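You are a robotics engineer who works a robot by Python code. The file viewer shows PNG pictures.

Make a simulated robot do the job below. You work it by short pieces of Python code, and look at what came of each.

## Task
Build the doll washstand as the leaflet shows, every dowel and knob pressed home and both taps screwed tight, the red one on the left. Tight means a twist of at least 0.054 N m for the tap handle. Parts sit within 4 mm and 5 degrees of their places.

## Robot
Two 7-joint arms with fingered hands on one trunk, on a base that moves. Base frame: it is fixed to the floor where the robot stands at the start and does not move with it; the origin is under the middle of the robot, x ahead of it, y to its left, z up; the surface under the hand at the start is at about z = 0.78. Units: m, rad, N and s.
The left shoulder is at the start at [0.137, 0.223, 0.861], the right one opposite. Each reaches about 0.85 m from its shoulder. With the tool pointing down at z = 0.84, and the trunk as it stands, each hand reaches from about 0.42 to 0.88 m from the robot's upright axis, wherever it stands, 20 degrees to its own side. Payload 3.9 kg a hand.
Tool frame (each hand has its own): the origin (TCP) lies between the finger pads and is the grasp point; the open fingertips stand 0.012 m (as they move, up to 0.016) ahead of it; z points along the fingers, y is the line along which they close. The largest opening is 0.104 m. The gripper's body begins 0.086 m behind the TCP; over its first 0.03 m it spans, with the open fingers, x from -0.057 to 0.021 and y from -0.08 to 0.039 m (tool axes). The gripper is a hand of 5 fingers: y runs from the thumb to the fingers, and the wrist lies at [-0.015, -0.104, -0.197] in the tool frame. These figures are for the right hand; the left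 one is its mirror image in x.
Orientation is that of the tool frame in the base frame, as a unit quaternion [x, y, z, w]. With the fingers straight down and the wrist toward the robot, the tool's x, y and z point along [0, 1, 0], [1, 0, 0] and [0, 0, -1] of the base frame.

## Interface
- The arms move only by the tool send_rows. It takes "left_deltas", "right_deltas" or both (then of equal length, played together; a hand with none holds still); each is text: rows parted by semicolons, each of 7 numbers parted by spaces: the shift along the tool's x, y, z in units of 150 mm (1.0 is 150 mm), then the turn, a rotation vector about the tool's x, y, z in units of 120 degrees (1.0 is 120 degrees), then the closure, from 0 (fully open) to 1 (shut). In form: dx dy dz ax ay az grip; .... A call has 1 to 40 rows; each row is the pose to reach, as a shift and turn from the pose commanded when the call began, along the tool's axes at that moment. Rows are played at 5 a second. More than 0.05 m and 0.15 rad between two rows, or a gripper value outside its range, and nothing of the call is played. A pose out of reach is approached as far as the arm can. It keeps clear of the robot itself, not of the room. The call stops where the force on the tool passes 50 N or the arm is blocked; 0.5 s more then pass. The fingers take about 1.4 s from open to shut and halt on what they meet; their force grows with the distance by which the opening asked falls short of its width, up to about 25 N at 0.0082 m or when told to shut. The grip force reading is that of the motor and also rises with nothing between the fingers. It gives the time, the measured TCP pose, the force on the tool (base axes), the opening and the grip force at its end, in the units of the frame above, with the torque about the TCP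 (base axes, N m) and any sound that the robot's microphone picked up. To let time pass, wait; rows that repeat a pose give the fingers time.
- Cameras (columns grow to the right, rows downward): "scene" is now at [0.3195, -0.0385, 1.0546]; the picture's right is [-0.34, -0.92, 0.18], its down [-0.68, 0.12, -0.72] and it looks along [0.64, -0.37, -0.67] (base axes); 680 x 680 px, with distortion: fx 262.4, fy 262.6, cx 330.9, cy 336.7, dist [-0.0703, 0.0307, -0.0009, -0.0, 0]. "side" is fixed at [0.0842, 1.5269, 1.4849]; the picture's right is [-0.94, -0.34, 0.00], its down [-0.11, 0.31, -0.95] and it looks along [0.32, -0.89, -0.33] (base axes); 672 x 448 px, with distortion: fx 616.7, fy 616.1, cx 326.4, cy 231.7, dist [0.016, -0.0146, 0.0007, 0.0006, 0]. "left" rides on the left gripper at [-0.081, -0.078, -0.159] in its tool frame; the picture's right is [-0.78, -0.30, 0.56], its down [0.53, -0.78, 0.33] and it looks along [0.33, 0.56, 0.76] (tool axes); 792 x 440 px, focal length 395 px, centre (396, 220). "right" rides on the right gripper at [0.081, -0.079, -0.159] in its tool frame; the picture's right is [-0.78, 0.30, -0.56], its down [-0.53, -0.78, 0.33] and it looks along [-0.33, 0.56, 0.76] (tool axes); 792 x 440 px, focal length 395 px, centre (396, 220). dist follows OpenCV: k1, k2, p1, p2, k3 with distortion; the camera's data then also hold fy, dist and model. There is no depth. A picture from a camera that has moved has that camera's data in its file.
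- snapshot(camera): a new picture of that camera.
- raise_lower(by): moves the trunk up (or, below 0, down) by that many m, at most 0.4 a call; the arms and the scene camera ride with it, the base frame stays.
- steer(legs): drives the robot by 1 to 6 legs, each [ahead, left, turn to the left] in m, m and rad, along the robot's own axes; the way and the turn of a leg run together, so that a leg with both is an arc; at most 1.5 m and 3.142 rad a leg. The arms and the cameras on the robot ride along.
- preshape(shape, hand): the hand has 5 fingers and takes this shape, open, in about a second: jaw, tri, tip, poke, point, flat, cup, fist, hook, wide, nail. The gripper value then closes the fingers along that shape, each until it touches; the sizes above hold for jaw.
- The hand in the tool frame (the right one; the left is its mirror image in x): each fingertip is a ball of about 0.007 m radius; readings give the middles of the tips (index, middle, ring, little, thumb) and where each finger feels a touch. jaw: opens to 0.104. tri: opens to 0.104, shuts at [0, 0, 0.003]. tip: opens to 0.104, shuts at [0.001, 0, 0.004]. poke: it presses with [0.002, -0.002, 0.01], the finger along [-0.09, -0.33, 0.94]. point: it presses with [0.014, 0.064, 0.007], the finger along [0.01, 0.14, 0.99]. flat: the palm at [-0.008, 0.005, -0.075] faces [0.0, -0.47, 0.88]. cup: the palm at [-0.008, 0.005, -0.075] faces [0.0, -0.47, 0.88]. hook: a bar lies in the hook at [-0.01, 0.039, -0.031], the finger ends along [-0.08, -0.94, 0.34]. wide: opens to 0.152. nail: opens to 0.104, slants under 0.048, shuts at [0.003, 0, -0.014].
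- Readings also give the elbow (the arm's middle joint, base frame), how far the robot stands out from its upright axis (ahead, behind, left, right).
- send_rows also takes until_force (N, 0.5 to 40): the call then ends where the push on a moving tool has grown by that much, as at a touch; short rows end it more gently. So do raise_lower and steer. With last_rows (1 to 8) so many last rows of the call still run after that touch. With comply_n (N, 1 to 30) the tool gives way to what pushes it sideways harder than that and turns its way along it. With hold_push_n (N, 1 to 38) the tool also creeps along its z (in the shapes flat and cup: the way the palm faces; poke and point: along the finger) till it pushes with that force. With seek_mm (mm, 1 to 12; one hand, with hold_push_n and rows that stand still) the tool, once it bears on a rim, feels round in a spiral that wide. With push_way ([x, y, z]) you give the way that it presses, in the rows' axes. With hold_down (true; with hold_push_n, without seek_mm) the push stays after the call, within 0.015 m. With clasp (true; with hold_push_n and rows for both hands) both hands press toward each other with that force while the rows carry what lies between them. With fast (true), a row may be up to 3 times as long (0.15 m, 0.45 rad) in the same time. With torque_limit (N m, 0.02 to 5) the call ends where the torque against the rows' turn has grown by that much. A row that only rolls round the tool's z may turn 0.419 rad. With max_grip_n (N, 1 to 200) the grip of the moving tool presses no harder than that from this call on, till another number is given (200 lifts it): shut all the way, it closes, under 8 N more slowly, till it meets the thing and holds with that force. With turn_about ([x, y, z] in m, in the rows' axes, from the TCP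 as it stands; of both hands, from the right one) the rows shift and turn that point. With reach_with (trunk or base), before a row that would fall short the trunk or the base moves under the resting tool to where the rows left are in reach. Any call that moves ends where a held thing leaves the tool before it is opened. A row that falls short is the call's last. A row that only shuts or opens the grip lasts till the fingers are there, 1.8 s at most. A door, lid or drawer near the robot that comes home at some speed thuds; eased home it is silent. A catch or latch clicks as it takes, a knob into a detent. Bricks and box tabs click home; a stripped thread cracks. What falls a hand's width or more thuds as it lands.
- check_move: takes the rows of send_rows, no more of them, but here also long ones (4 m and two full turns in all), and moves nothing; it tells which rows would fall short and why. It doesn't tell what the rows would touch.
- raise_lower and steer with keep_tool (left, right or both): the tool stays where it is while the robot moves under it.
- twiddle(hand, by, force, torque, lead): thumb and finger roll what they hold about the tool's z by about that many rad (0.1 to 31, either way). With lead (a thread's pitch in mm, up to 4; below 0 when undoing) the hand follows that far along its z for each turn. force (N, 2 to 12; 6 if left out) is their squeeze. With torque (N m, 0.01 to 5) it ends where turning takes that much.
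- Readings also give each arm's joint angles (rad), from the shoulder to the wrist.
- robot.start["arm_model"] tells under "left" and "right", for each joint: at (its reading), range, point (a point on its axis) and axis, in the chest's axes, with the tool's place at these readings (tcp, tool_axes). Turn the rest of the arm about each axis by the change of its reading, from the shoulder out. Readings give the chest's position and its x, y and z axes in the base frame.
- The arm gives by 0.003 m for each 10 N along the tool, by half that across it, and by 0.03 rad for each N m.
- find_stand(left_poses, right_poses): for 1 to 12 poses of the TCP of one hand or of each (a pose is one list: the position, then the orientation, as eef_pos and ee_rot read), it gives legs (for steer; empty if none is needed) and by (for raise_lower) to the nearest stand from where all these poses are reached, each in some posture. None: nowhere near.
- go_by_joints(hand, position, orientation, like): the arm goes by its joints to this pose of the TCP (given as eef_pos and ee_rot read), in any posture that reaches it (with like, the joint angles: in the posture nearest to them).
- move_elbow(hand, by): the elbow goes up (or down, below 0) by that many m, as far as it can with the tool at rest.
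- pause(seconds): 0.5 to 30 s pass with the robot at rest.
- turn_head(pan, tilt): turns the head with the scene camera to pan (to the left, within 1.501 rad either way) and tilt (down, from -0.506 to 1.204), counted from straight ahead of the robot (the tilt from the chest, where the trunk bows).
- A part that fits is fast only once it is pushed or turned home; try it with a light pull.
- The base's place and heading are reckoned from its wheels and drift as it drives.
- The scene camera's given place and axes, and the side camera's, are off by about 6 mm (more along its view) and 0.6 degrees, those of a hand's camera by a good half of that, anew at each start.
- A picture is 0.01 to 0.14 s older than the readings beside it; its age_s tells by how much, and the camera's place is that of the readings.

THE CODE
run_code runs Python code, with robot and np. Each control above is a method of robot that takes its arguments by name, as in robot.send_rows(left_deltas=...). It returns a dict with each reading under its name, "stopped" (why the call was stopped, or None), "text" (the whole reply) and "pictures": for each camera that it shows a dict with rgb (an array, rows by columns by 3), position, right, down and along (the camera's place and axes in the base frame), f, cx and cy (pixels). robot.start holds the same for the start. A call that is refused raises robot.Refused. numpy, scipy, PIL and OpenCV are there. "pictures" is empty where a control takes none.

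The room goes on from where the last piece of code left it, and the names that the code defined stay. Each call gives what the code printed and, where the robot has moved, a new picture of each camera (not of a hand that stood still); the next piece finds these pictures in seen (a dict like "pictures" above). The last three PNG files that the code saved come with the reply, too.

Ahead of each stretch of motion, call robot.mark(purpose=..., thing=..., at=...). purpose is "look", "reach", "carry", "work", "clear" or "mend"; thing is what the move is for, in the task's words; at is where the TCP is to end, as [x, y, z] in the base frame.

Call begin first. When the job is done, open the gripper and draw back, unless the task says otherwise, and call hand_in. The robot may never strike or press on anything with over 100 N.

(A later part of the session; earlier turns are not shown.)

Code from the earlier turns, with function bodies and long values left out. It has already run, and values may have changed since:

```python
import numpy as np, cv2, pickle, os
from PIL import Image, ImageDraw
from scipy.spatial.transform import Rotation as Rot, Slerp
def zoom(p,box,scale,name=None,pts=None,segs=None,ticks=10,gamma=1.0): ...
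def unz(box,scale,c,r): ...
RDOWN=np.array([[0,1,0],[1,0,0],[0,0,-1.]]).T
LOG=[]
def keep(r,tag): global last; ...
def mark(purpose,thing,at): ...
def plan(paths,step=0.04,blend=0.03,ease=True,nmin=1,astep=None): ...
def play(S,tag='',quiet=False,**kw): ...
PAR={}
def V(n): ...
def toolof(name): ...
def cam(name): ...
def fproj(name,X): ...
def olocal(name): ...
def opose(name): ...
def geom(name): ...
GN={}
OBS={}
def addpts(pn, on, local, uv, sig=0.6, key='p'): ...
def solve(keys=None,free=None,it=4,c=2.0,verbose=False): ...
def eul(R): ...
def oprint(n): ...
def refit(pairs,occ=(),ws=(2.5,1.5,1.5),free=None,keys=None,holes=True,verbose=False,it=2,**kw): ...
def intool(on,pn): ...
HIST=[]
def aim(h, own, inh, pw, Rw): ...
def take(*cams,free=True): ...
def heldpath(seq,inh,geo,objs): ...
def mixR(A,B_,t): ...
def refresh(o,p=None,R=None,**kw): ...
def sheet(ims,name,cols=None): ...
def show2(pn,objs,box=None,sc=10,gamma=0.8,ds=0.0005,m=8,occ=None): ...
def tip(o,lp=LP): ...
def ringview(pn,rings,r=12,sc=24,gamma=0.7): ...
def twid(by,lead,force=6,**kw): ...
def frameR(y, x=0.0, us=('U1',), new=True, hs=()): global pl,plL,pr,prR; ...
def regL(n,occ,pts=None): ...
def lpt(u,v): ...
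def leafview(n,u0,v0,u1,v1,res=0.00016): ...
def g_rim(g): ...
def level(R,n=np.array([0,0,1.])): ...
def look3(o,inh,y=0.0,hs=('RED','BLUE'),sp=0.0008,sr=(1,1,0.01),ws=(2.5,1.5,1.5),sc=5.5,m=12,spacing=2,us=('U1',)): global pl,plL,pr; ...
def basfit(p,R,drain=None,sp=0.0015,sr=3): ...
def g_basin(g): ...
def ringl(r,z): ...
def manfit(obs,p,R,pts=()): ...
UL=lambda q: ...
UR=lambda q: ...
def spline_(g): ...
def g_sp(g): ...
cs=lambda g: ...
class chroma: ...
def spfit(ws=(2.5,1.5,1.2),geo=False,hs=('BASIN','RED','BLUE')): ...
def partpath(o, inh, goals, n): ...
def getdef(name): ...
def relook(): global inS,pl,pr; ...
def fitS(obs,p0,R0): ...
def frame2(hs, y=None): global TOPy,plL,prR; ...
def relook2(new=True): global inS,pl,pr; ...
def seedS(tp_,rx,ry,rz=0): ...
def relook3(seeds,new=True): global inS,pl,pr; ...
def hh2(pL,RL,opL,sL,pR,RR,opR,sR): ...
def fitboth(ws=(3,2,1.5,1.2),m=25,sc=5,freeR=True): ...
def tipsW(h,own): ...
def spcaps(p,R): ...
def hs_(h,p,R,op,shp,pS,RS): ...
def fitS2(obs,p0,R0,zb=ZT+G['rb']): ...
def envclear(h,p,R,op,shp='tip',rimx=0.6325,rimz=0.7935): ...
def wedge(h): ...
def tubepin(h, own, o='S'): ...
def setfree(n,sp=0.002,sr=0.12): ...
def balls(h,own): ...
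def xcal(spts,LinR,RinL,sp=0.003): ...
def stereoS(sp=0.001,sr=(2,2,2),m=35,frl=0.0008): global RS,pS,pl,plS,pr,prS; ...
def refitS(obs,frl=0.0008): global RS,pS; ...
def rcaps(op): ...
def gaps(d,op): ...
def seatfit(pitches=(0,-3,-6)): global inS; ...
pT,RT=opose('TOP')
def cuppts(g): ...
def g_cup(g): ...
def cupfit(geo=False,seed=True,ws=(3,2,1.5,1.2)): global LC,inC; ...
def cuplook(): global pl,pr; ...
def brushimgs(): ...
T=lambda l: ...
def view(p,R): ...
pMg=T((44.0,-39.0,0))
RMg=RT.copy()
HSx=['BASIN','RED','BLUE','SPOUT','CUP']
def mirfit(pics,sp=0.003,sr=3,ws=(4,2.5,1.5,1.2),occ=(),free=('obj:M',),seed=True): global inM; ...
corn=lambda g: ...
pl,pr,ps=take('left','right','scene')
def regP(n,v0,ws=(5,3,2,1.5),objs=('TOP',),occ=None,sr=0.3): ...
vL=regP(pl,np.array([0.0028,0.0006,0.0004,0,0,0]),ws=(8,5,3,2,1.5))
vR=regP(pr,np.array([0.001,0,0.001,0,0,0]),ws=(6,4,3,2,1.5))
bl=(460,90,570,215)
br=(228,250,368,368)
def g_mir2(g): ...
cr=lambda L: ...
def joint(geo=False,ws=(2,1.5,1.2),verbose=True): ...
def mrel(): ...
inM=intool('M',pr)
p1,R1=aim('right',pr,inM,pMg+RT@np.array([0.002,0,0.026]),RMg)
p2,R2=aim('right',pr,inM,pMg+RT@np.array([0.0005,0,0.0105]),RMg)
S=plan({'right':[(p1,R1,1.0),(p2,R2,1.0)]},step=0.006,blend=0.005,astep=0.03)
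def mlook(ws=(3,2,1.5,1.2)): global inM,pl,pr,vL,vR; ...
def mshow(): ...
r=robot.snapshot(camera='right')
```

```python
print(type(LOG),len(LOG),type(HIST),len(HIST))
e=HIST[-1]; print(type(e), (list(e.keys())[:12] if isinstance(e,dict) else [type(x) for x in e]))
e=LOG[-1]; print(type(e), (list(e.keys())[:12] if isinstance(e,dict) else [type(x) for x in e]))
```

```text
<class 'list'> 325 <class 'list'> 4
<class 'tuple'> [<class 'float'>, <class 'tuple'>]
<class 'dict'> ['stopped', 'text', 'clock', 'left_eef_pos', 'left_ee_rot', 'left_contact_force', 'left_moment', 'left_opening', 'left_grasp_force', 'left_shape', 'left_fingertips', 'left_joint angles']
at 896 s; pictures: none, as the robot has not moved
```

```python
for e in LOG:
    for h in('left','right'):
        if e.get(h+'_shape')=='tri' and e.get(h+'_grasp_force',0)>3 and e.get(h+'_opening',1)<0.008:
            f=np.array(e[h+'_fingertips'])*1000; d=f[0]-f[1]
            print('%.0f %s %-10s gf %.0f yaw %.1f i %s m %s t %s F %s'%(e['clock'],h[0],str(e.get('tag',''))[:10],e[h+'_grasp_force'],np.degrees(np.arctan2(-d[1],abs(d[0]))),np.round(f[0],1),np.round(f[1],1),np.round(f[4],1),np.round(e[h+'_contact_force'],0)))
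```

```text
] m [-9.1  7.3  3.9] t [ -0.2 -11.2   2.9] F [-0. -0. -1.]
50 r u1_align5  gf 5 yaw 8.0 i [8.8 4.8 3.6] m [-9.1  7.3  3.9] t [ -0.2 -11.2   2.9] F [ 0. -1.  0.]
52 r u1_in      gf 5 yaw 7.0 i [9.7 4.8 4.9] m [-9.1  7.1  5. ] t [ -0.9 -10.9   3.2] F [-0.  0. -1.]
54 r u1_press   gf 25 yaw 5.8 i [6.7 4.3 3.4] m [-9.   5.9  4.2] t [-1.1 -8.7  1.8] F [-1.  0.  9.]
55 r u1_press2  gf 25 yaw 10.3 i [10.3  4.4  3.9] m [-9.   7.9  3.8] t [-1.1 -8.7  1.8] F [ 0.  0. 20.]
57 r u1_pull    gf 25 yaw 10.9 i [10.3  4.2  4.7] m [-9.   7.9  3.8] t [-0.8 -9.3  1.7] F [ 0.  1. -4.]
57 r u1_unload  gf 25 yaw 10.9 i [10.3  4.2  4.7] m [-9.   7.9  3.8] t [-0.8 -9.3  1.7] F [ 1.  0. -3.]
64 r u2_grip    gf 5 yaw -2.0 i [8.3 5.5 2.8] m [-8.9  4.9  4.3] t [  0.2 -11.1   2. ] F [ 1. -0. -0.]
69 r u2_carry   gf 5 yaw -9.5 i [9.  6.  4.9] m [-8.4  3.1  3.6] t [  0.  -11.9   3.5] F [0. 0. 0.]
69 r align      gf 5 yaw -9.5 i [9.  6.  4.9] m [-8.4  3.1  3.6] t [  0.  -11.9   3.5] F [-0. -0. -0.]
71 r u2_in      gf 5 yaw -6.5 i [10.   5.2  4.5] m [-8.4  3.1  3.6] t [  0.  -11.9   3.5] F [ 1. -0.  1.]
74 r u2_press   gf 25 yaw -6.8 i [11.   5.4  4. ] m [-8.4  3.1  3.6] t [ 1.5 -9.1  2.5] F [ 2. -0.  3.]
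75 r u2_pull    gf 26 yaw -9.3 i [9.4 6.  3.7] m [-8.4  3.1  3.6] t [ 1.5 -9.1  2.5] F [ 2.  0. -7.]
82 r u3_grip    gf 5 yaw 2.8 i [9.1 5.  4.2] m [-9.3  5.9  3.1] t [ -1.2 -12.1   3. ] F [-2. -1.  0.]
87 r u3_carry   gf 5 yaw 2.2 i [10.   4.   4.8] m [-7.9  4.7  4.1] t [  1.6 -11.8   4.3] F [-1. -0. -1.]
88 r align      gf 5 yaw 2.2 i [10.   4.   4.8] m [-7.9  4.7  4.1] t [  1.6 -11.8   4.3] F [ 1.  1. -1.]
89 r u3_in      gf 5 yaw 2.2 i [10.   4.   4.8] m [-7.9  4.7  4.1] t [  1.6 -11.8   4.3] F [-1. -0. -1.]
92 r u3_press   gf 25 yaw 4.6 i [9.8 2.8 4. ] m [-8.8  4.3  3.7] t [  0.4 -10.8   3.1] F [ 1. -1.  2.]
92 r u3_pull    gf 25 yaw 4.6 i [9.8 2.8 4. ] m [-8.8  4.3  3.7] t [  0.4 -10.8   3.1] F [ 2. -0. -3.]
101 r bk_grip    gf 6 yaw 1.9 i [8.9 5.7 3.8] m [-9.2  6.3  3.6] t [  0.1 -10.5   2.3] F [0. 0. 0.]
105 r bk_carry   gf 7 yaw 4.7 i [7.9 4.9 4. ] m [-9.2  6.3  3.6] t [  0.1 -10.5   2.3] F [-0.  0. -0.]
108 r bk_lower   gf 6 yaw 4.7 i [7.9 4.9 4. ] m [-9.2  6.3  3.6] t [  0.1 -10.5   2.3] F [-0.  0. -1.]
108 r align      gf 6 yaw 4.7 i [7.9 4.9 4. ] m [-9.2  6.3  3.6] t [  0.1 -10.5   2.3] F [ 1. -0.  0.]
110 r bk_in      gf 6 yaw 4.7 i [7.9 4.9 4. ] m [-9.2  6.3  3.6] t [ -1.3 -11.6   3.1] F [ 1. -0. -1.]
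113 r bk_press   gf 25 yaw 2.7 i [7.9 4.9 4. ] m [-9.3  5.7  3.2] t [-0.4 -8.9  1.9] F [0. 2. 2.]
113 r bk_pull    gf 25 yaw 2.7 i [7.9 4.9 4. ] m [-9.2  5.7  4. ] t [-0.4 -8.9  1.9] F [ 3.  1. -2.]
230 l d1_grip    gf 7 yaw 3.2 i [-8.8  2.4  3.7] m [8.9 3.4 4.2] t [  0.4 -11.    3.3] F [1. 0. 0.]
231 l d1_lift    gf 7 yaw 1.7 i [-8.3  2.9  3.8] m [8.9 3.4 4.2] t [  0.4 -11.    3.3] F [-0.  0. -0.]
236 l d1_carry   gf 7 yaw 1.7 i [-8.3  2.9  3.8] m [8.9 3.4 4.2] t [  0.4 -11.    3.3] F [-0.  0. -0.]
237 l d1_set     gf 7 yaw 1.7 i [-8.3  2.9  3.8] m [8.9 3.4 4.2] t [-0.1 -9.8  2.8] F [ 0. -0.  0.]
382 l s2 take    gf 6 yaw 6.9 i [-9.   6.9  4.7] m [7.6 8.9 4.4] t [ 0.7 -8.9  3.1] F [ 0. -1. -0.]
384 l s2 release gf 6 yaw 0.9 i [-9.   6.9  4.7] m [9.2 7.2 3.3] t [ 0.7 -8.9  3.1] F [ 0.  1. -0.]
387 l s2 front   gf 6 yaw 0.7 i [-8.6  7.   3.7] m [8.4 7.2 4.1] t [-0.6 -9.3  2.8] F [ 0.  0. -0.]
388 l s2 near    gf 6 yaw 0.7 i [-8.6  7.   3.7] m [8.4 7.2 4.1] t [-0.6 -9.3  2.8] F [-0. -1.  0.]
391 l s2 in      gf 7 yaw -1.6 i [-8.6  7.   3.7] m [9.4 6.5 2.9] t [ 0.2 -7.5  2.1] F [-0.  1.  1.]
393 l s2 square  gf 9 yaw -0.3 i [-8.6  7.   3.7] m [9.2 6.9 4. ] t [-0.1 -7.   2.4] F [-0. -0.  0.]
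395 l s2 enter   gf 9 yaw -0.3 i [-8.6  7.   3.7] m [9.2 6.9 4. ] t [-0.1 -7.   2.4] F [-0. -0.  0.]
397 l s2 slide   gf 9 yaw -3.0 i [-8.1  6.6  4.4] m [9.2 5.7 3.9] t [ 0.4 -8.8  3.4] F [-0. -0.  0.]
402 l s2 behind  gf 4 yaw -1.0 i [-9.   4.5  3.8] m [7.7 4.2 3.7] t [ 0.  -4.5  2.9] F [ 0. -1.  0.]
404 l s2 push    gf 4 yaw -3.6 i [-9.   4.5  3.8] m [8.5 3.4 4.2] t [-0.2 -4.5  3.6] F [0. 1. 0.]
444 r fl pinch   gf 8 yaw 4.3 i [8.2 7.2 3.9] m [-8.9  8.5  3.5] t [-0.7 -7.7  3.6] F [ 1. -0.  0.]
446 r fl lift    gf 8 yaw 4.2 i [8.6 7.2 3.4] m [-8.9  8.5  3.5] t [-0.7 -7.7  3.6] F [ 0.  1. -0.]
448 r drive off  gf 9 yaw 1.3 i [8.9 8.1 3.9] m [-8.9  8.5  3.5] t [ 0.8 -8.4  3.1] F [-1. -0. -1.]
456 r arm up     gf 9 yaw -0.3 i [8.9 8.1 3.9] m [-8.   8.   4.4] t [ 0.8 -8.4  3.1] F [-0. -0. -0.]
459 r trunk up   gf 8 yaw -0.3 i [8.9 8.1 3.9] m [-8.   8.   4.4] t [ 0.8 -8.4  3.1] F [ 0.  0. -0.]
461 r drive to b gf 7 yaw -0.3 i [8.9 8.1 3.9] m [-8.   8.   4.4] t [ 0.8 -8.4  3.1] F [-0. -0.  0.]
464 r s1 handove gf 8 yaw -0.3 i [8.9 8.1 3.9] m [-8.   8.   4.4] t [ 0.8 -8.4  3.1] F [-0.  0.  0.]
466 l s1 left pi gf 7 yaw -6.6 i [-8.3  7.3  3.9] m [9.1 5.3 4. ] t [  0.8 -10.8   3.2] F [-1.  0. -0.]
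466 r s1 left pi gf 9 yaw -2.8 i [8.9 8.1 3.9] m [-9.8  7.2  2.8] t [ 2.2 -8.   2.5] F [ 0. -1.  1.]
468 l s1 right o gf 8 yaw -0.3 i [-9.4  5.4  4.1] m [9.1 5.3 4. ] t [  0.8 -10.8   3.2] F [-0. -0. -0.]
474 l s1 carry   gf 8 yaw -8.3 i [-9.3  7.3  4.2] m [9.8 4.5 4.1] t [  0.8 -10.8   3.2] F [ 0. -1. -0.]
477 l s1 enter   gf 7 yaw -10.2 i [-9.3  7.3  4.2] m [9.1 4.  4.3] t [  1.6 -10.3   2.9] F [-0.  0. -1.]
482 l s1 slide   gf 7 yaw -10.2 i [-9.3  7.3  4.2] m [9.1 4.  4.3] t [  1.6 -10.3   2.9] F [0. 1. 1.]
487 l s1 behind  gf 4 yaw 2.6 i [-9.   2.8  4.2] m [8.6 3.6 3.8] t [ 0.  -4.3  2.6] F [ 0. -0. -1.]
490 l s1 push    gf 4 yaw 2.6 i [-9.   2.8  4.2] m [8.6 3.6 3.8] t [ 0.  -4.3  2.6] F [ 1. -0. -0.]
777 l close spou gf 10 yaw 6.7 i [-7.6  6.   3.4] m [7.7 7.8 3.3] t [-0.2 -7.1  2.4] F [ 1. -1.  0.]
781 l close spou gf 10 yaw 0.7 i [-8.3  7.9  3.9] m [7.9 8.1 4. ] t [-0.3 -8.   3. ] F [ 0. -0. -1.]
785 l carry spou gf 10 yaw -3.9 i [-8.3  7.9  3.9] m [8.  6.8 3.6] t [-0.3 -8.   3. ] F [ 0. -0. -1.]
788 l spout upri gf 10 yaw -3.9 i [-8.3  7.9  3.9] m [8.  6.8 3.6] t [-0.3 -8.   3. ] F [0. 0. 1.]
789 l sp over ho gf 10 yaw -3.9 i [-8.3  7.9  3.9] m [8.  6.8 3.6] t [-0.3 -8.   3. ] F [ 1. -0. -0.]
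791 l sp in      gf 10 yaw 6.4 i [-8.1  5.2  3.7] m [8.9 7.1 3. ] t [ 1.5 -8.   2.6] F [0. 0. 2.]
793 l sp press   gf 18 yaw 2.5 i [-8.5  3.2  2.9] m [9.7 4.  2. ] t [-0.2 -1.5  1.3] F [1. 0. 0.]
794 l sp hang    gf 18 yaw 2.5 i [-8.5  3.2  2.9] m [9.7 4.  2. ] t [-0.2 -1.5  1.3] F [ 1. -0. -1.]
796 l sp upright gf 18 yaw 2.5 i [-8.5  3.2  2.9] m [9.7 4.  2. ] t [-0.2 -1.5  1.3] F [ 1. -0. -1.]
797 l sp over    gf 18 yaw 2.5 i [-8.5  3.2  2.9] m [9.7 4.  2. ] t [-0.2 -1.5  1.3] F [ 1.  0. -0.]
798 l sp mouth   gf 18 yaw 2.5 i [-8.5  3.2  2.9] m [9.7 4.  2. ] t [-0.9 -0.9  0.3] F [-0. -0.  0.]
800 l sp drag    gf 18 yaw 0.3 i [-7.4  3.9  2.8] m [9.7 4.  2. ] t [-0.9 -0.9  0.3] F [ 1. -0. -0.]
801 l sp drag2   gf 18 yaw 3.1 i [-8.5  3.   2.6] m [9.7 4.  2. ] t [-0.9 -0.9  0.3] F [-0.  0.  0.]
803 l sp drag3   gf 18 yaw -0.3 i [-8.3  4.1  3.2] m [9.7 4.  2. ] t [-0.9 -0.9  0.3] F [-0. -0.  0.]
804 l shape      gf 18 yaw -0.3 i [-8.3  4.1  3.2] m [9.7 4.  2. ] t [-0.9 -0.9  0.3] F [-0.  0.  0.]
808 l handover   gf 8 yaw 3.0 i [-8.3  4.1  3.2] m [9.1 5.  2.7] t [-0.3 -3.6  1.7] F [-0. -0.  0.]
810 l R to body  gf 8 yaw 3.0 i [-8.3  4.1  3.2] m [9.1 5.  2.7] t [-0.3 -3.6  1.7] F [-1.  1.  1.]
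811 l R adj      gf 8 yaw 3.0 i [-8.3  4.1  3.2] m [9.1 5.  2.7] t [-0.3 -3.6  1.7] F [-0. -0. -0.]
813 l R close    gf 8 yaw 3.0 i [-8.3  4.1  3.2] m [9.1 5.  2.7] t [-0.3 -3.6  1.7] F [ 0.  0. -1.]
886 r mirgrip    gf 9 yaw 2.8 i [9.1 5.3 4.7] m [-9.   6.2  3.5] t [ -0.1 -10.8   2.9] F [-0.  0.  0.]
887 r mirlift    gf 9 yaw 4.8 i [8.9 4.7 5.9] m [-9.   6.2  3.5] t [ -0.1 -10.8   2.9] F [-1. -1. -0.]
889 r mirlift2   gf 20 yaw 13.3 i [11.7  2.9  4.2] m [-5.7  7.   3.5] t [  0.3 -10.1   2.4] F [-1. -0. -0.]
894 r mircarry   gf 20 yaw 13.7 i [10.6  2.7  4.3] m [-7.9  7.2  4.2] t [  0.3 -10.1   2.4] F [ 0. -0. -0.]
896 r mirhover   gf 20 yaw -7.5 i [9.7 5.4 5.1] m [-10.    2.8   1.3] t [  2.7 -10.9   2.7] F [ 1.  0. -1.]
at 896 s; pictures: none, as the robot has not moved
```

```python
PAR['geo:mir2']['v'][:]=[0.087,0.0054,0.1118,0.030,0.0075,0.00245,0]; PAR['geo:mir2']['m'][:]=V('geo:mir2')
refresh('M',sp=0.02,sr=20)
b1=(290,0); b2=(228,220)
addpts(pl,'M',cr([(1,1,1),(-1,1,1),(1,1,0),(-1,1,0)]),[unz(b1,4.5,*q) for q in [(220,376),(245,343),(925,1010),(956,994)]],1.0)
addpts(pr,'M',cr([(1,1,1),(-1,1,1),(1,1,0),(-1,1,0),(-1,-1,0)]),[unz(b2,5.5,*q) for q in [(590,88),(556,137),(163,383),(142,416),(700,813)]],1.0)
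solve([(pl,'M','p'),(pr,'M','p')],free=['obj:M'],verbose=True); oprint('M')
for n in(pl,pr): OBS.pop((n,'M','p'))
joint(); mrel(); inM=intool('M',pr); print('in tool',inM[0]*1000,np.round(np.degrees(Rot.from_matrix(RDOWN@inM[1]).as_rotvec()),2))
mshow()
print(olocal('BLUE')); print(geom('BLUE'))
```

```text
('L407', 'M', 'p') 8 med 0.50 px, >1px: 1
('R408', 'M', 'p') 10 med 0.19 px, >1px: 0
M [663.5 -41.  923.7] rpy [ -1.62  -3.92 -14.99] sd [0.39 0.35 0.32] [0.21 0.23 0.51]
('L407', 'TOP', 'e') 254 med 0.24 px, >1px: 3
('L407', 'TOP', 'h') 6 med 0.46 px, >1px: 1
('R408', 'TOP', 'e') 112 med 0.06 px, >1px: 0
('R408', 'TOP', 'h') 8 med 0.20 px, >1px: 0
('L407', 'M', 'e') 334 med 0.41 px, >1px: 1
('R408', 'M', 'e') 257 med 0.22 px, >1px: 0
M [663.5 -40.8 924.1] rpy [ -1.68  -4.   -15.26] sd [0.07 0.13 0.16] [0.11 0.1  0.05]
L407 [2.62 2.66 0.3 ] [-0.35  0.05 -0.03]
R408 [2.94 1.64 1.  ] [-0.12  0.23  0.08]
tips - holes (top frame, mm) [[16.03, -4.91, 1.92], [-2.84, -1.64, 3.48]] rpy [ -1.5   -4.02 -18.23] origin [ 6.16 -2.92 10.18]
in tool [  2.7857  -6.0741 102.6477] [ 0.39  0.99 -7.7 ]
(array([ 0.0278, -0.0642,  0.0005]), array([[ 0.3545,  0.935 ,  0.0096],
       [-0.935 ,  0.3546, -0.003 ],
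       [-0.0062, -0.008 ,  0.9999]]))
{'lathe': [[(np.float64(0.0019911476091993893), np.float64(-0.007738494985534952)), (np.float64(0.0023911476091993894), np.float64(-0.007238494985534952)), (np.float64(0.0023911476091993894), 0), (np.float64(0.0049357226603981355), 0), (np.float64(0.0049357226603981355), np.float64(0.0017190351098158938)), (np.float64(0.0029967824255919557), np.float64(0.003853706226897116)), (np.float64(0.0029967824255919557), np.float64(0.012190546442689907))], [(np.float64(0.004658862820231106), np.float64(0.019715858303256607)), (np.float64(0.004658862820231106), np.float64(0.020715858303256608)), (np.float64(0.0034941471151733296), np.float64(0.02303570196233421))]], 'noring': (1,), 'boxes': [((np.float64(-0.00806158118284866), np.float64(-0.0015872293082873446), np.float64(0.012190546442689907)), (np.float64(0.00806158118284866), np.float64(0.0015872293082873446), np.float64(0.019715858303256607))), ((np.float64(-0.0015872293082873446), np.float64(-0.00806158118284866), np.float64(0.012190546442689907)), (np.float64(0.0015872293082873446), np.float64(0.00806158118284866), np.float64(0.019715858303256607)))]}
at 896 s; pictures: a.png, b.png
```

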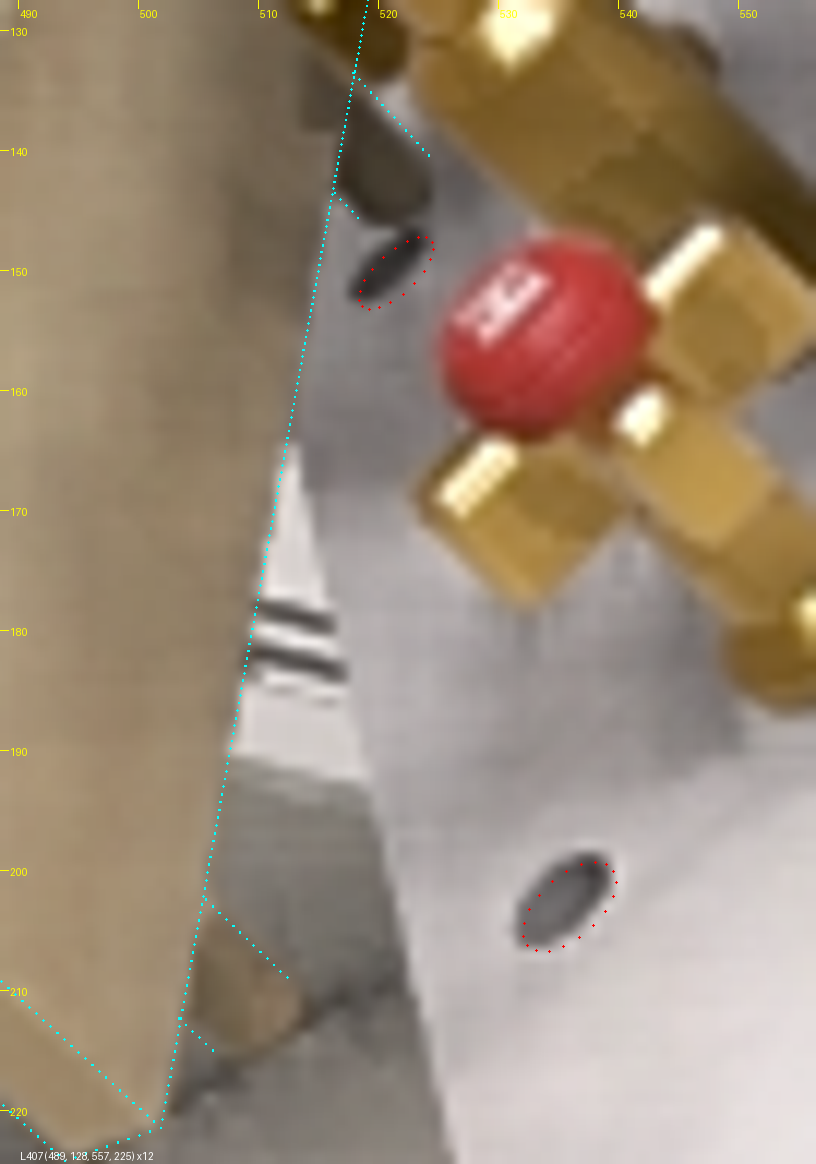

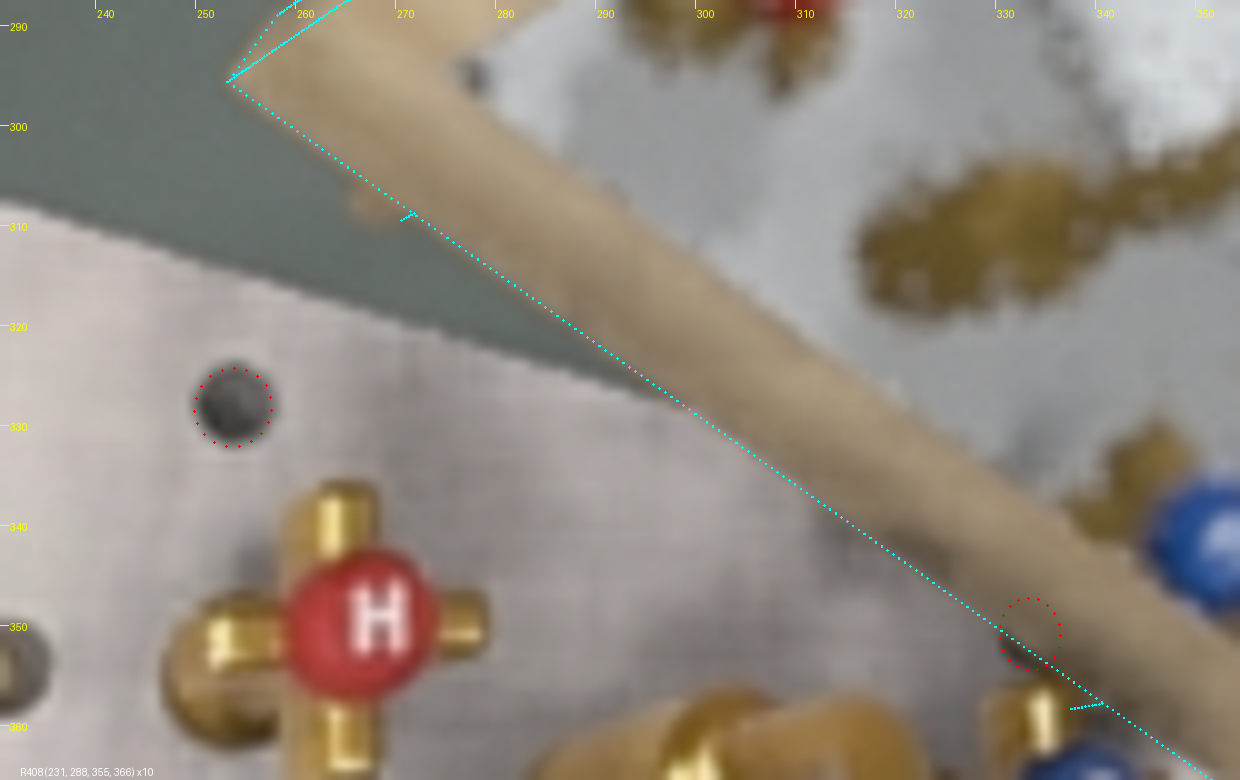

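```python
pM,RM=opose('M')
p1,R1=aim('right',pr,inM,pM+RT@np.array([0.0005,0.0007,0.002]),mixR(RM,RMg,0.25))
p2,R2=aim('right',pr,inM,pMg+RT@np.array([0.002,0,0.0118]),RMg)
S=plan({'right':[(p1,R1,1.0),(p2,R2,1.0)]},step=0.006,blend=0.003,astep=0.06)
print(len(S['right']),p2,eul(R2)); print(heldpath(S['right'],inM,'mir2',HSx+['TOP']))
mark('mend','mirror',p2)
r=play(S,'mirsquare',max_grip_n=7)
print(last['right_fingertips'])
mlook(); mshow()
```

```text
8 [ 0.6616 -0.0401  1.0269] [178.89   0.47 100.51]
[(2.4, 'TOP', 0), (2.6, 'TOP', 3), (2.6, 'TOP', 4), (2.6, 'TOP', 7)]
t=897.4 stopped=None
  right [ 0.6601 -0.0413  1.0274] yaw 10.32 z [ 0.0248 -0.0047 -0.9997] F [ 0.2 -0.8 -0.1] M [ 0.01 -0.04 -0.05] open 0.0 gf 6.3 
     q [1.738, 0.262, -1.052, 1.283, 0.956, -1.578, 0.679] elb [ 0.389 -0.286  1.079]
  | right_touch: [[0.0079, -0.0028, 0.0037], [-0.0101, 0.0013, 0.0041], -, -, [-0.0002, -0.0082, 0.0027]]
  | right joints allow a turn about the tool's z of: [1.396, -1.396]
  meas-cmd right [-1.4 -1.2  0.5] [-0.01 -0.25 -0.2 ]
[[0.0088, 0.0005, 0.0039], [-0.0087, 0.0063, 0.0037], [-0.0252, -0.005, -0.0657], [-0.0367, -0.0054, -0.0707], [-0.0008, -0.0133, 0.0039]]
('L409', 'TOP', 'e') 243 med 0.24 px, >1px: 5
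('L409', 'TOP', 'h') 4 med 0.26 px, >1px: 0
('R410', 'TOP', 'e') 167 med 0.08 px, >1px: 1
('R410', 'TOP', 'h') 8 med 0.16 px, >1px: 0
('L409', 'M', 'e') 189 med 0.51 px, >1px: 22
('R410', 'M', 'e') 56 med 0.49 px, >1px: 3
M [659.1 -38.2 924.9] rpy [1.75 0.04 2.11] sd [0.09 0.22 0.16] [0.23 0.11 0.06]
L409 [2.79 2.56 0.15] [-0.35  0.15  0.  ]
R410 [1.74 0.36 1.56] [ 0.08 -0.21 -0.09]
tips - holes (top frame, mm) [[2.39, 0.08, 4.53], [1.51, 0.32, 2.52]] rpy [ 1.91 -0.04 -0.84] origin [ 1.94 -0.05 11.02]
in tool [  3.248   -6.2017 103.9112] [ 2.1   1.47 -8.24]
at 897 s; pictures: scene, right, side, a.png, b.png
```

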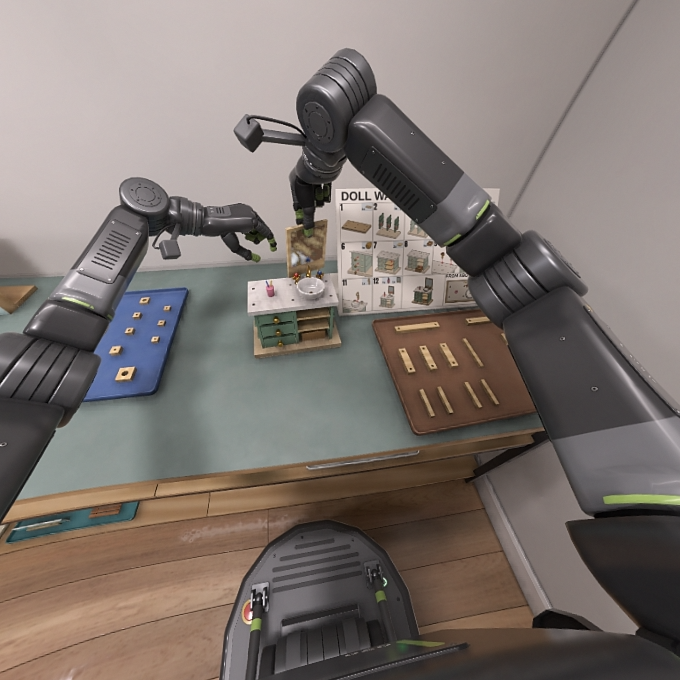

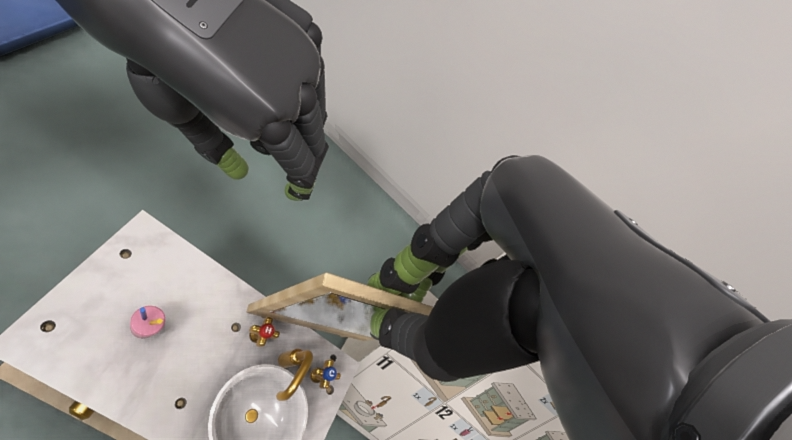

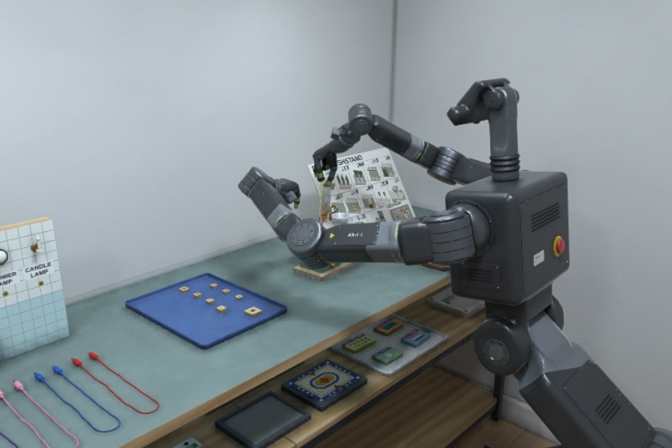

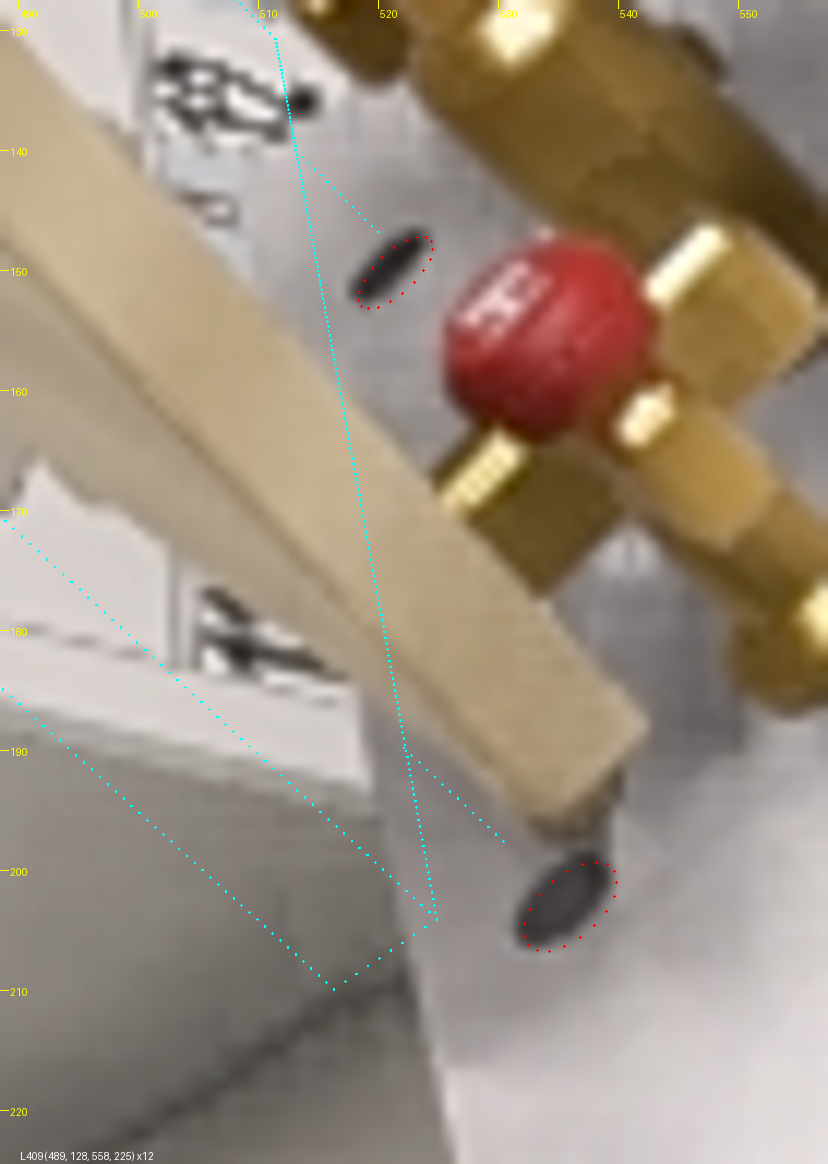

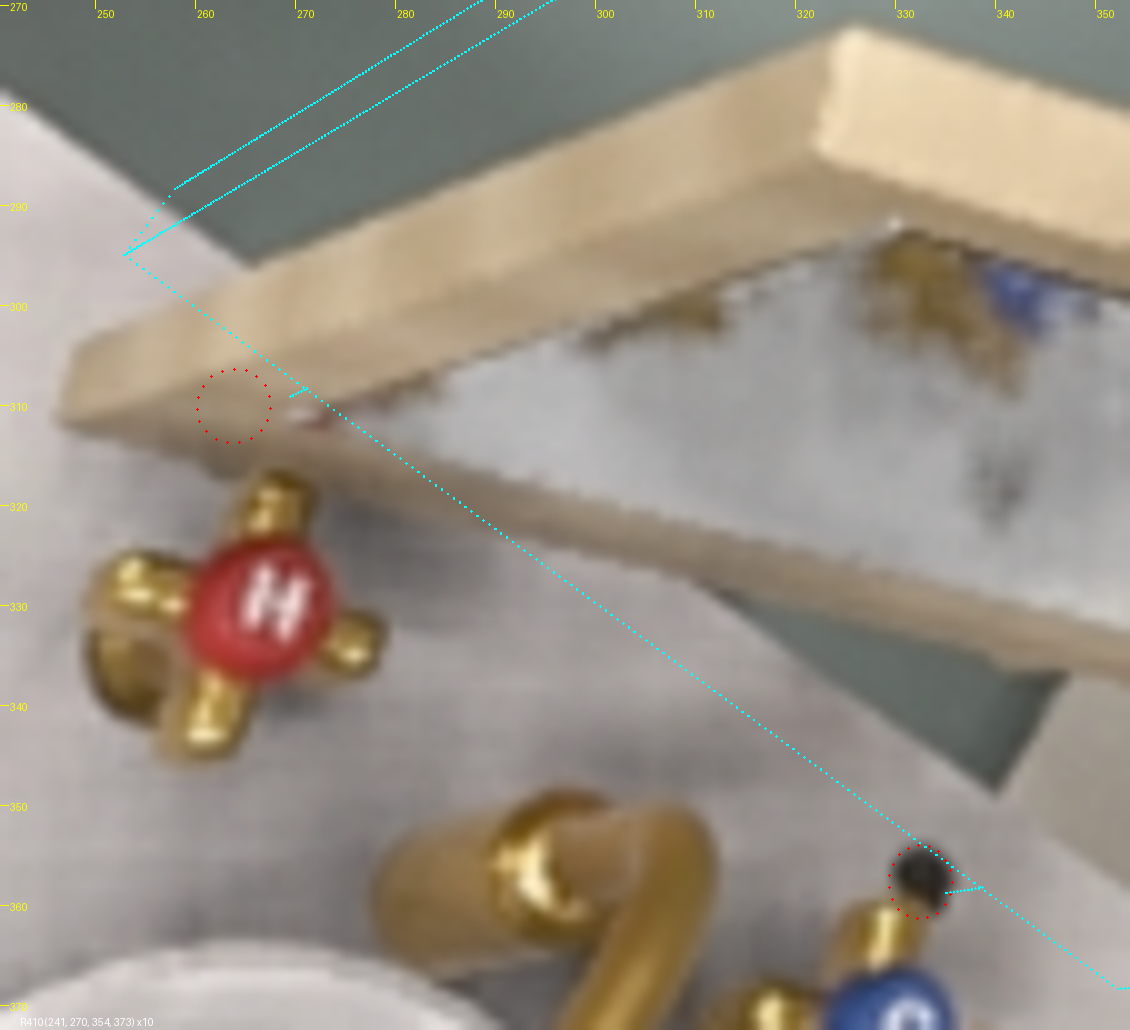

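```python
zoom(cam(pr),(228,240,448,385),5.5).save('b.png'); zoom(cam(pl),(290,0,570,240),4.5,ticks=20).save('a.png')
sheet([zoom(cam(n),(500,95,575,195),6) for n in('L404','L407',pl)],'c.png',cols=3)
print(last['right_touch'])
```

```text
[[0.0079, -0.0028, 0.0037], [-0.0101, 0.0013, 0.0041], None, None, [-0.0002, -0.0082, 0.0027]]
at 897 s; pictures: b.png, a.png, c.png
```

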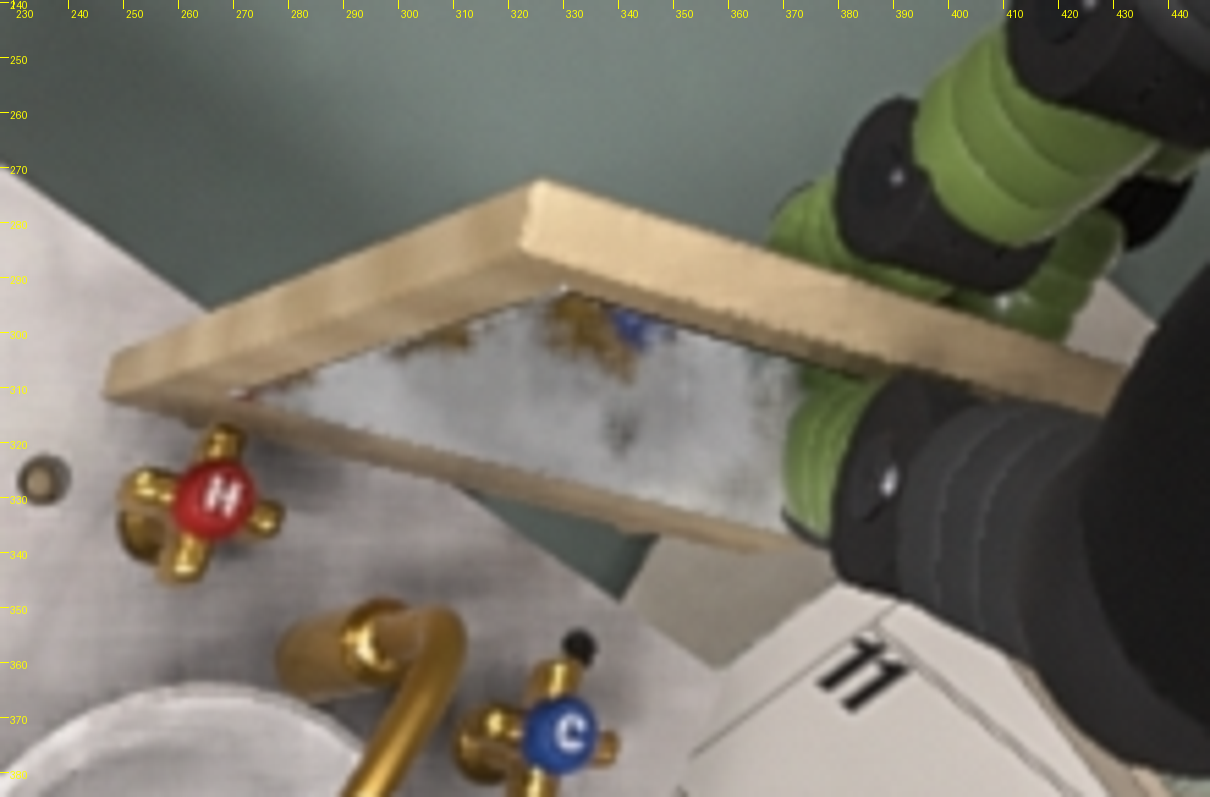

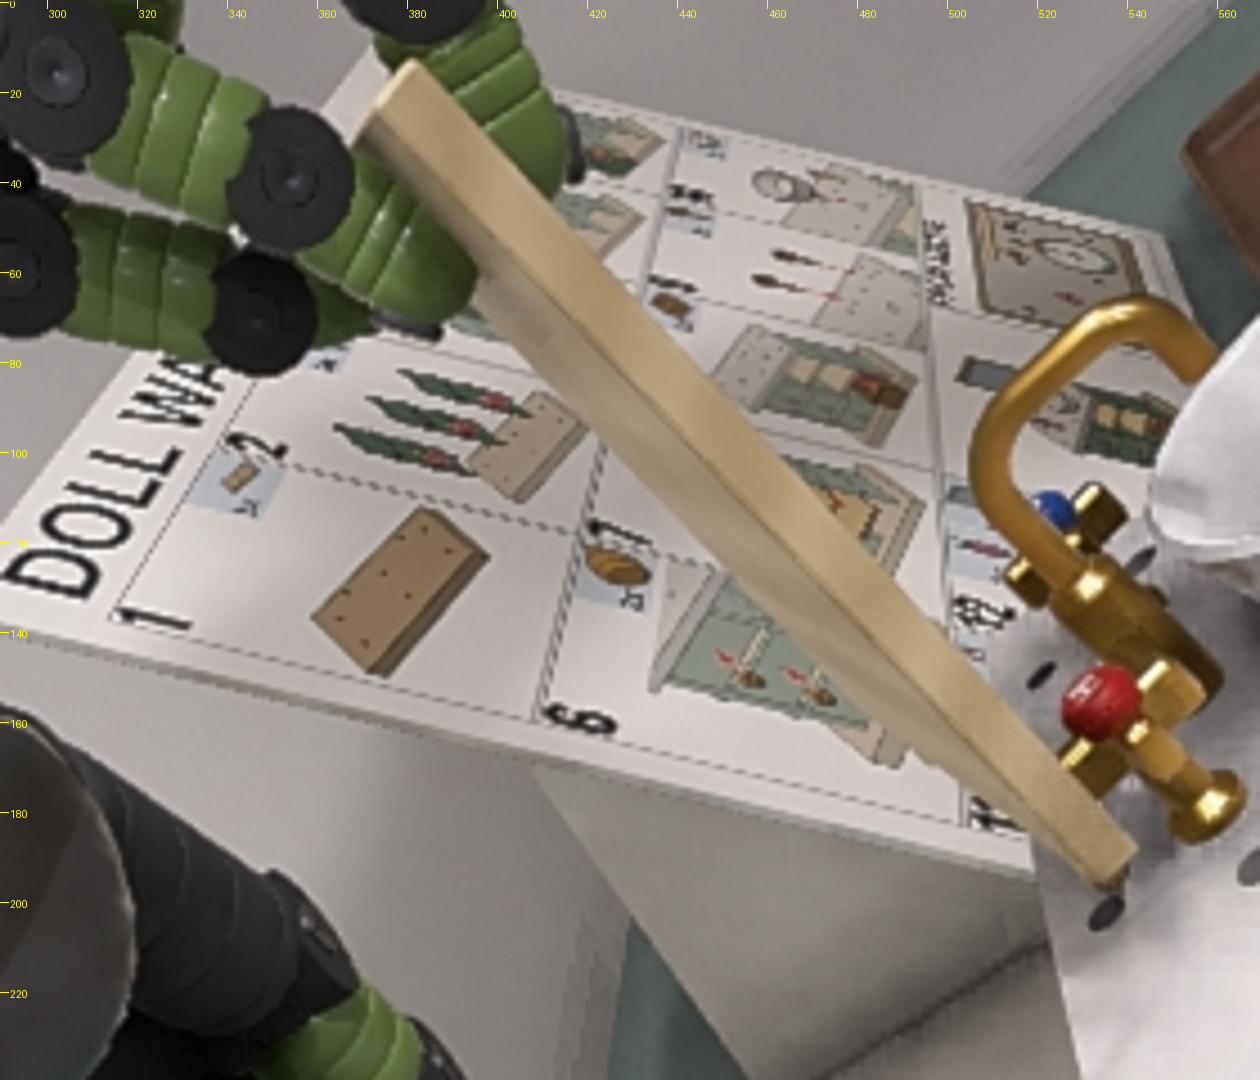

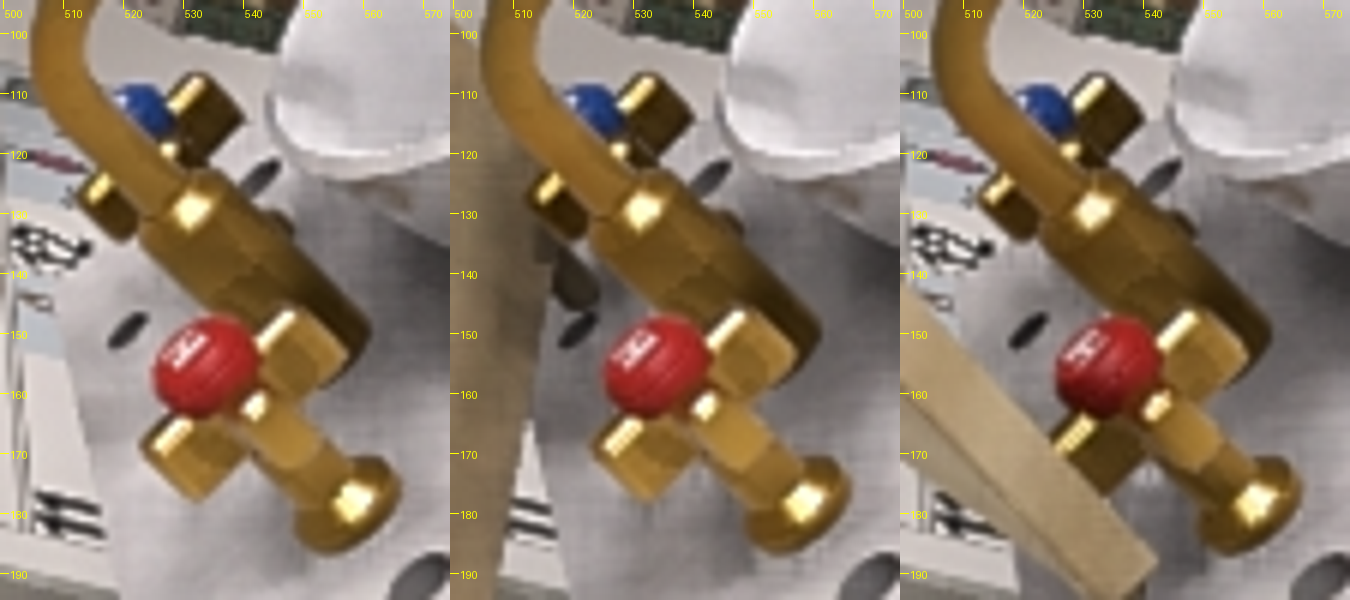

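```python
def manual(Lp,Rp):
    global inM
    refresh('M',sp=0.02,sr=20); ks=[]
    for n,(L,uv) in((pl,Lp),(pr,Rp)):
        if len(L): addpts(n,'M',cr(L),uv,1.0); ks.append((n,'M','p'))
    for k in [k for k in OBS if k[1]=='M' and k[2]=='e']: OBS.pop(k)
    solve(ks,free=['obj:M'],verbose=True,it=8); oprint('M')
    for k in ks: OBS.pop(k)
    joint(); mrel(); inM=intool('M',pr); print('in tool',inM[0]*1000,np.round(np.degrees(Rot.from_matrix(RDOWN@inM[1]).as_rotvec()),2))
b2=(228,240)
manual(([(1,1,1),(-1,1,1),(1,1,0),(-1,1,0)],[unz(b1,4.5,*q) for q in [(371,106),(413,57),(1103,889),(1139,850)]]),
       ([(1,1,1),(-1,1,1),(1,1,0),(-1,1,0),(-1,-1,0)],[unz(b2,5.5,*q) for q in [(540,178),(522,247),(114,357),(102,399),(756,553)]]))
mshow()
```

```text
('L409', 'M', 'p') 8 med 0.36 px, >1px: 1
('R410', 'M', 'p') 10 med 0.53 px, >1px: 2
M [664.1 -37.3 924.9] rpy [ 1.14 -3.7  23.83] sd [0.39 0.38 0.28] [0.24 0.18 0.51]
('L409', 'TOP', 'e') 256 med 0.23 px, >1px: 6
('L409', 'TOP', 'h') 4 med 0.28 px, >1px: 0
('R410', 'TOP', 'e') 188 med 0.10 px, >1px: 1
('R410', 'TOP', 'h') 8 med 0.31 px, >1px: 0
('L409', 'M', 'e') 336 med 0.19 px, >1px: 7
('R410', 'M', 'e') 211 med 0.21 px, >1px: 1
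M [663.8 -36.7 924.9] rpy [ 1.56 -3.59 24.18] sd [0.07 0.12 0.13] [0.12 0.08 0.05]
L409 [2.75 2.52 0.2 ] [-0.37  0.1  -0.01]
R410 [2.65 0.33 1.42] [0.12 0.14 0.02]
tips - holes (top frame, mm) [[-3.85, -0.54, 4.45], [17.96, 3.79, 2.69]] rpy [ 1.68 -3.72 21.22] origin [ 6.68  1.24 11.05]
in tool [  3.9244  -1.6135 103.8565] [ 2.47 -2.24 13.75]
at 897 s; pictures: a.png, b.png
```

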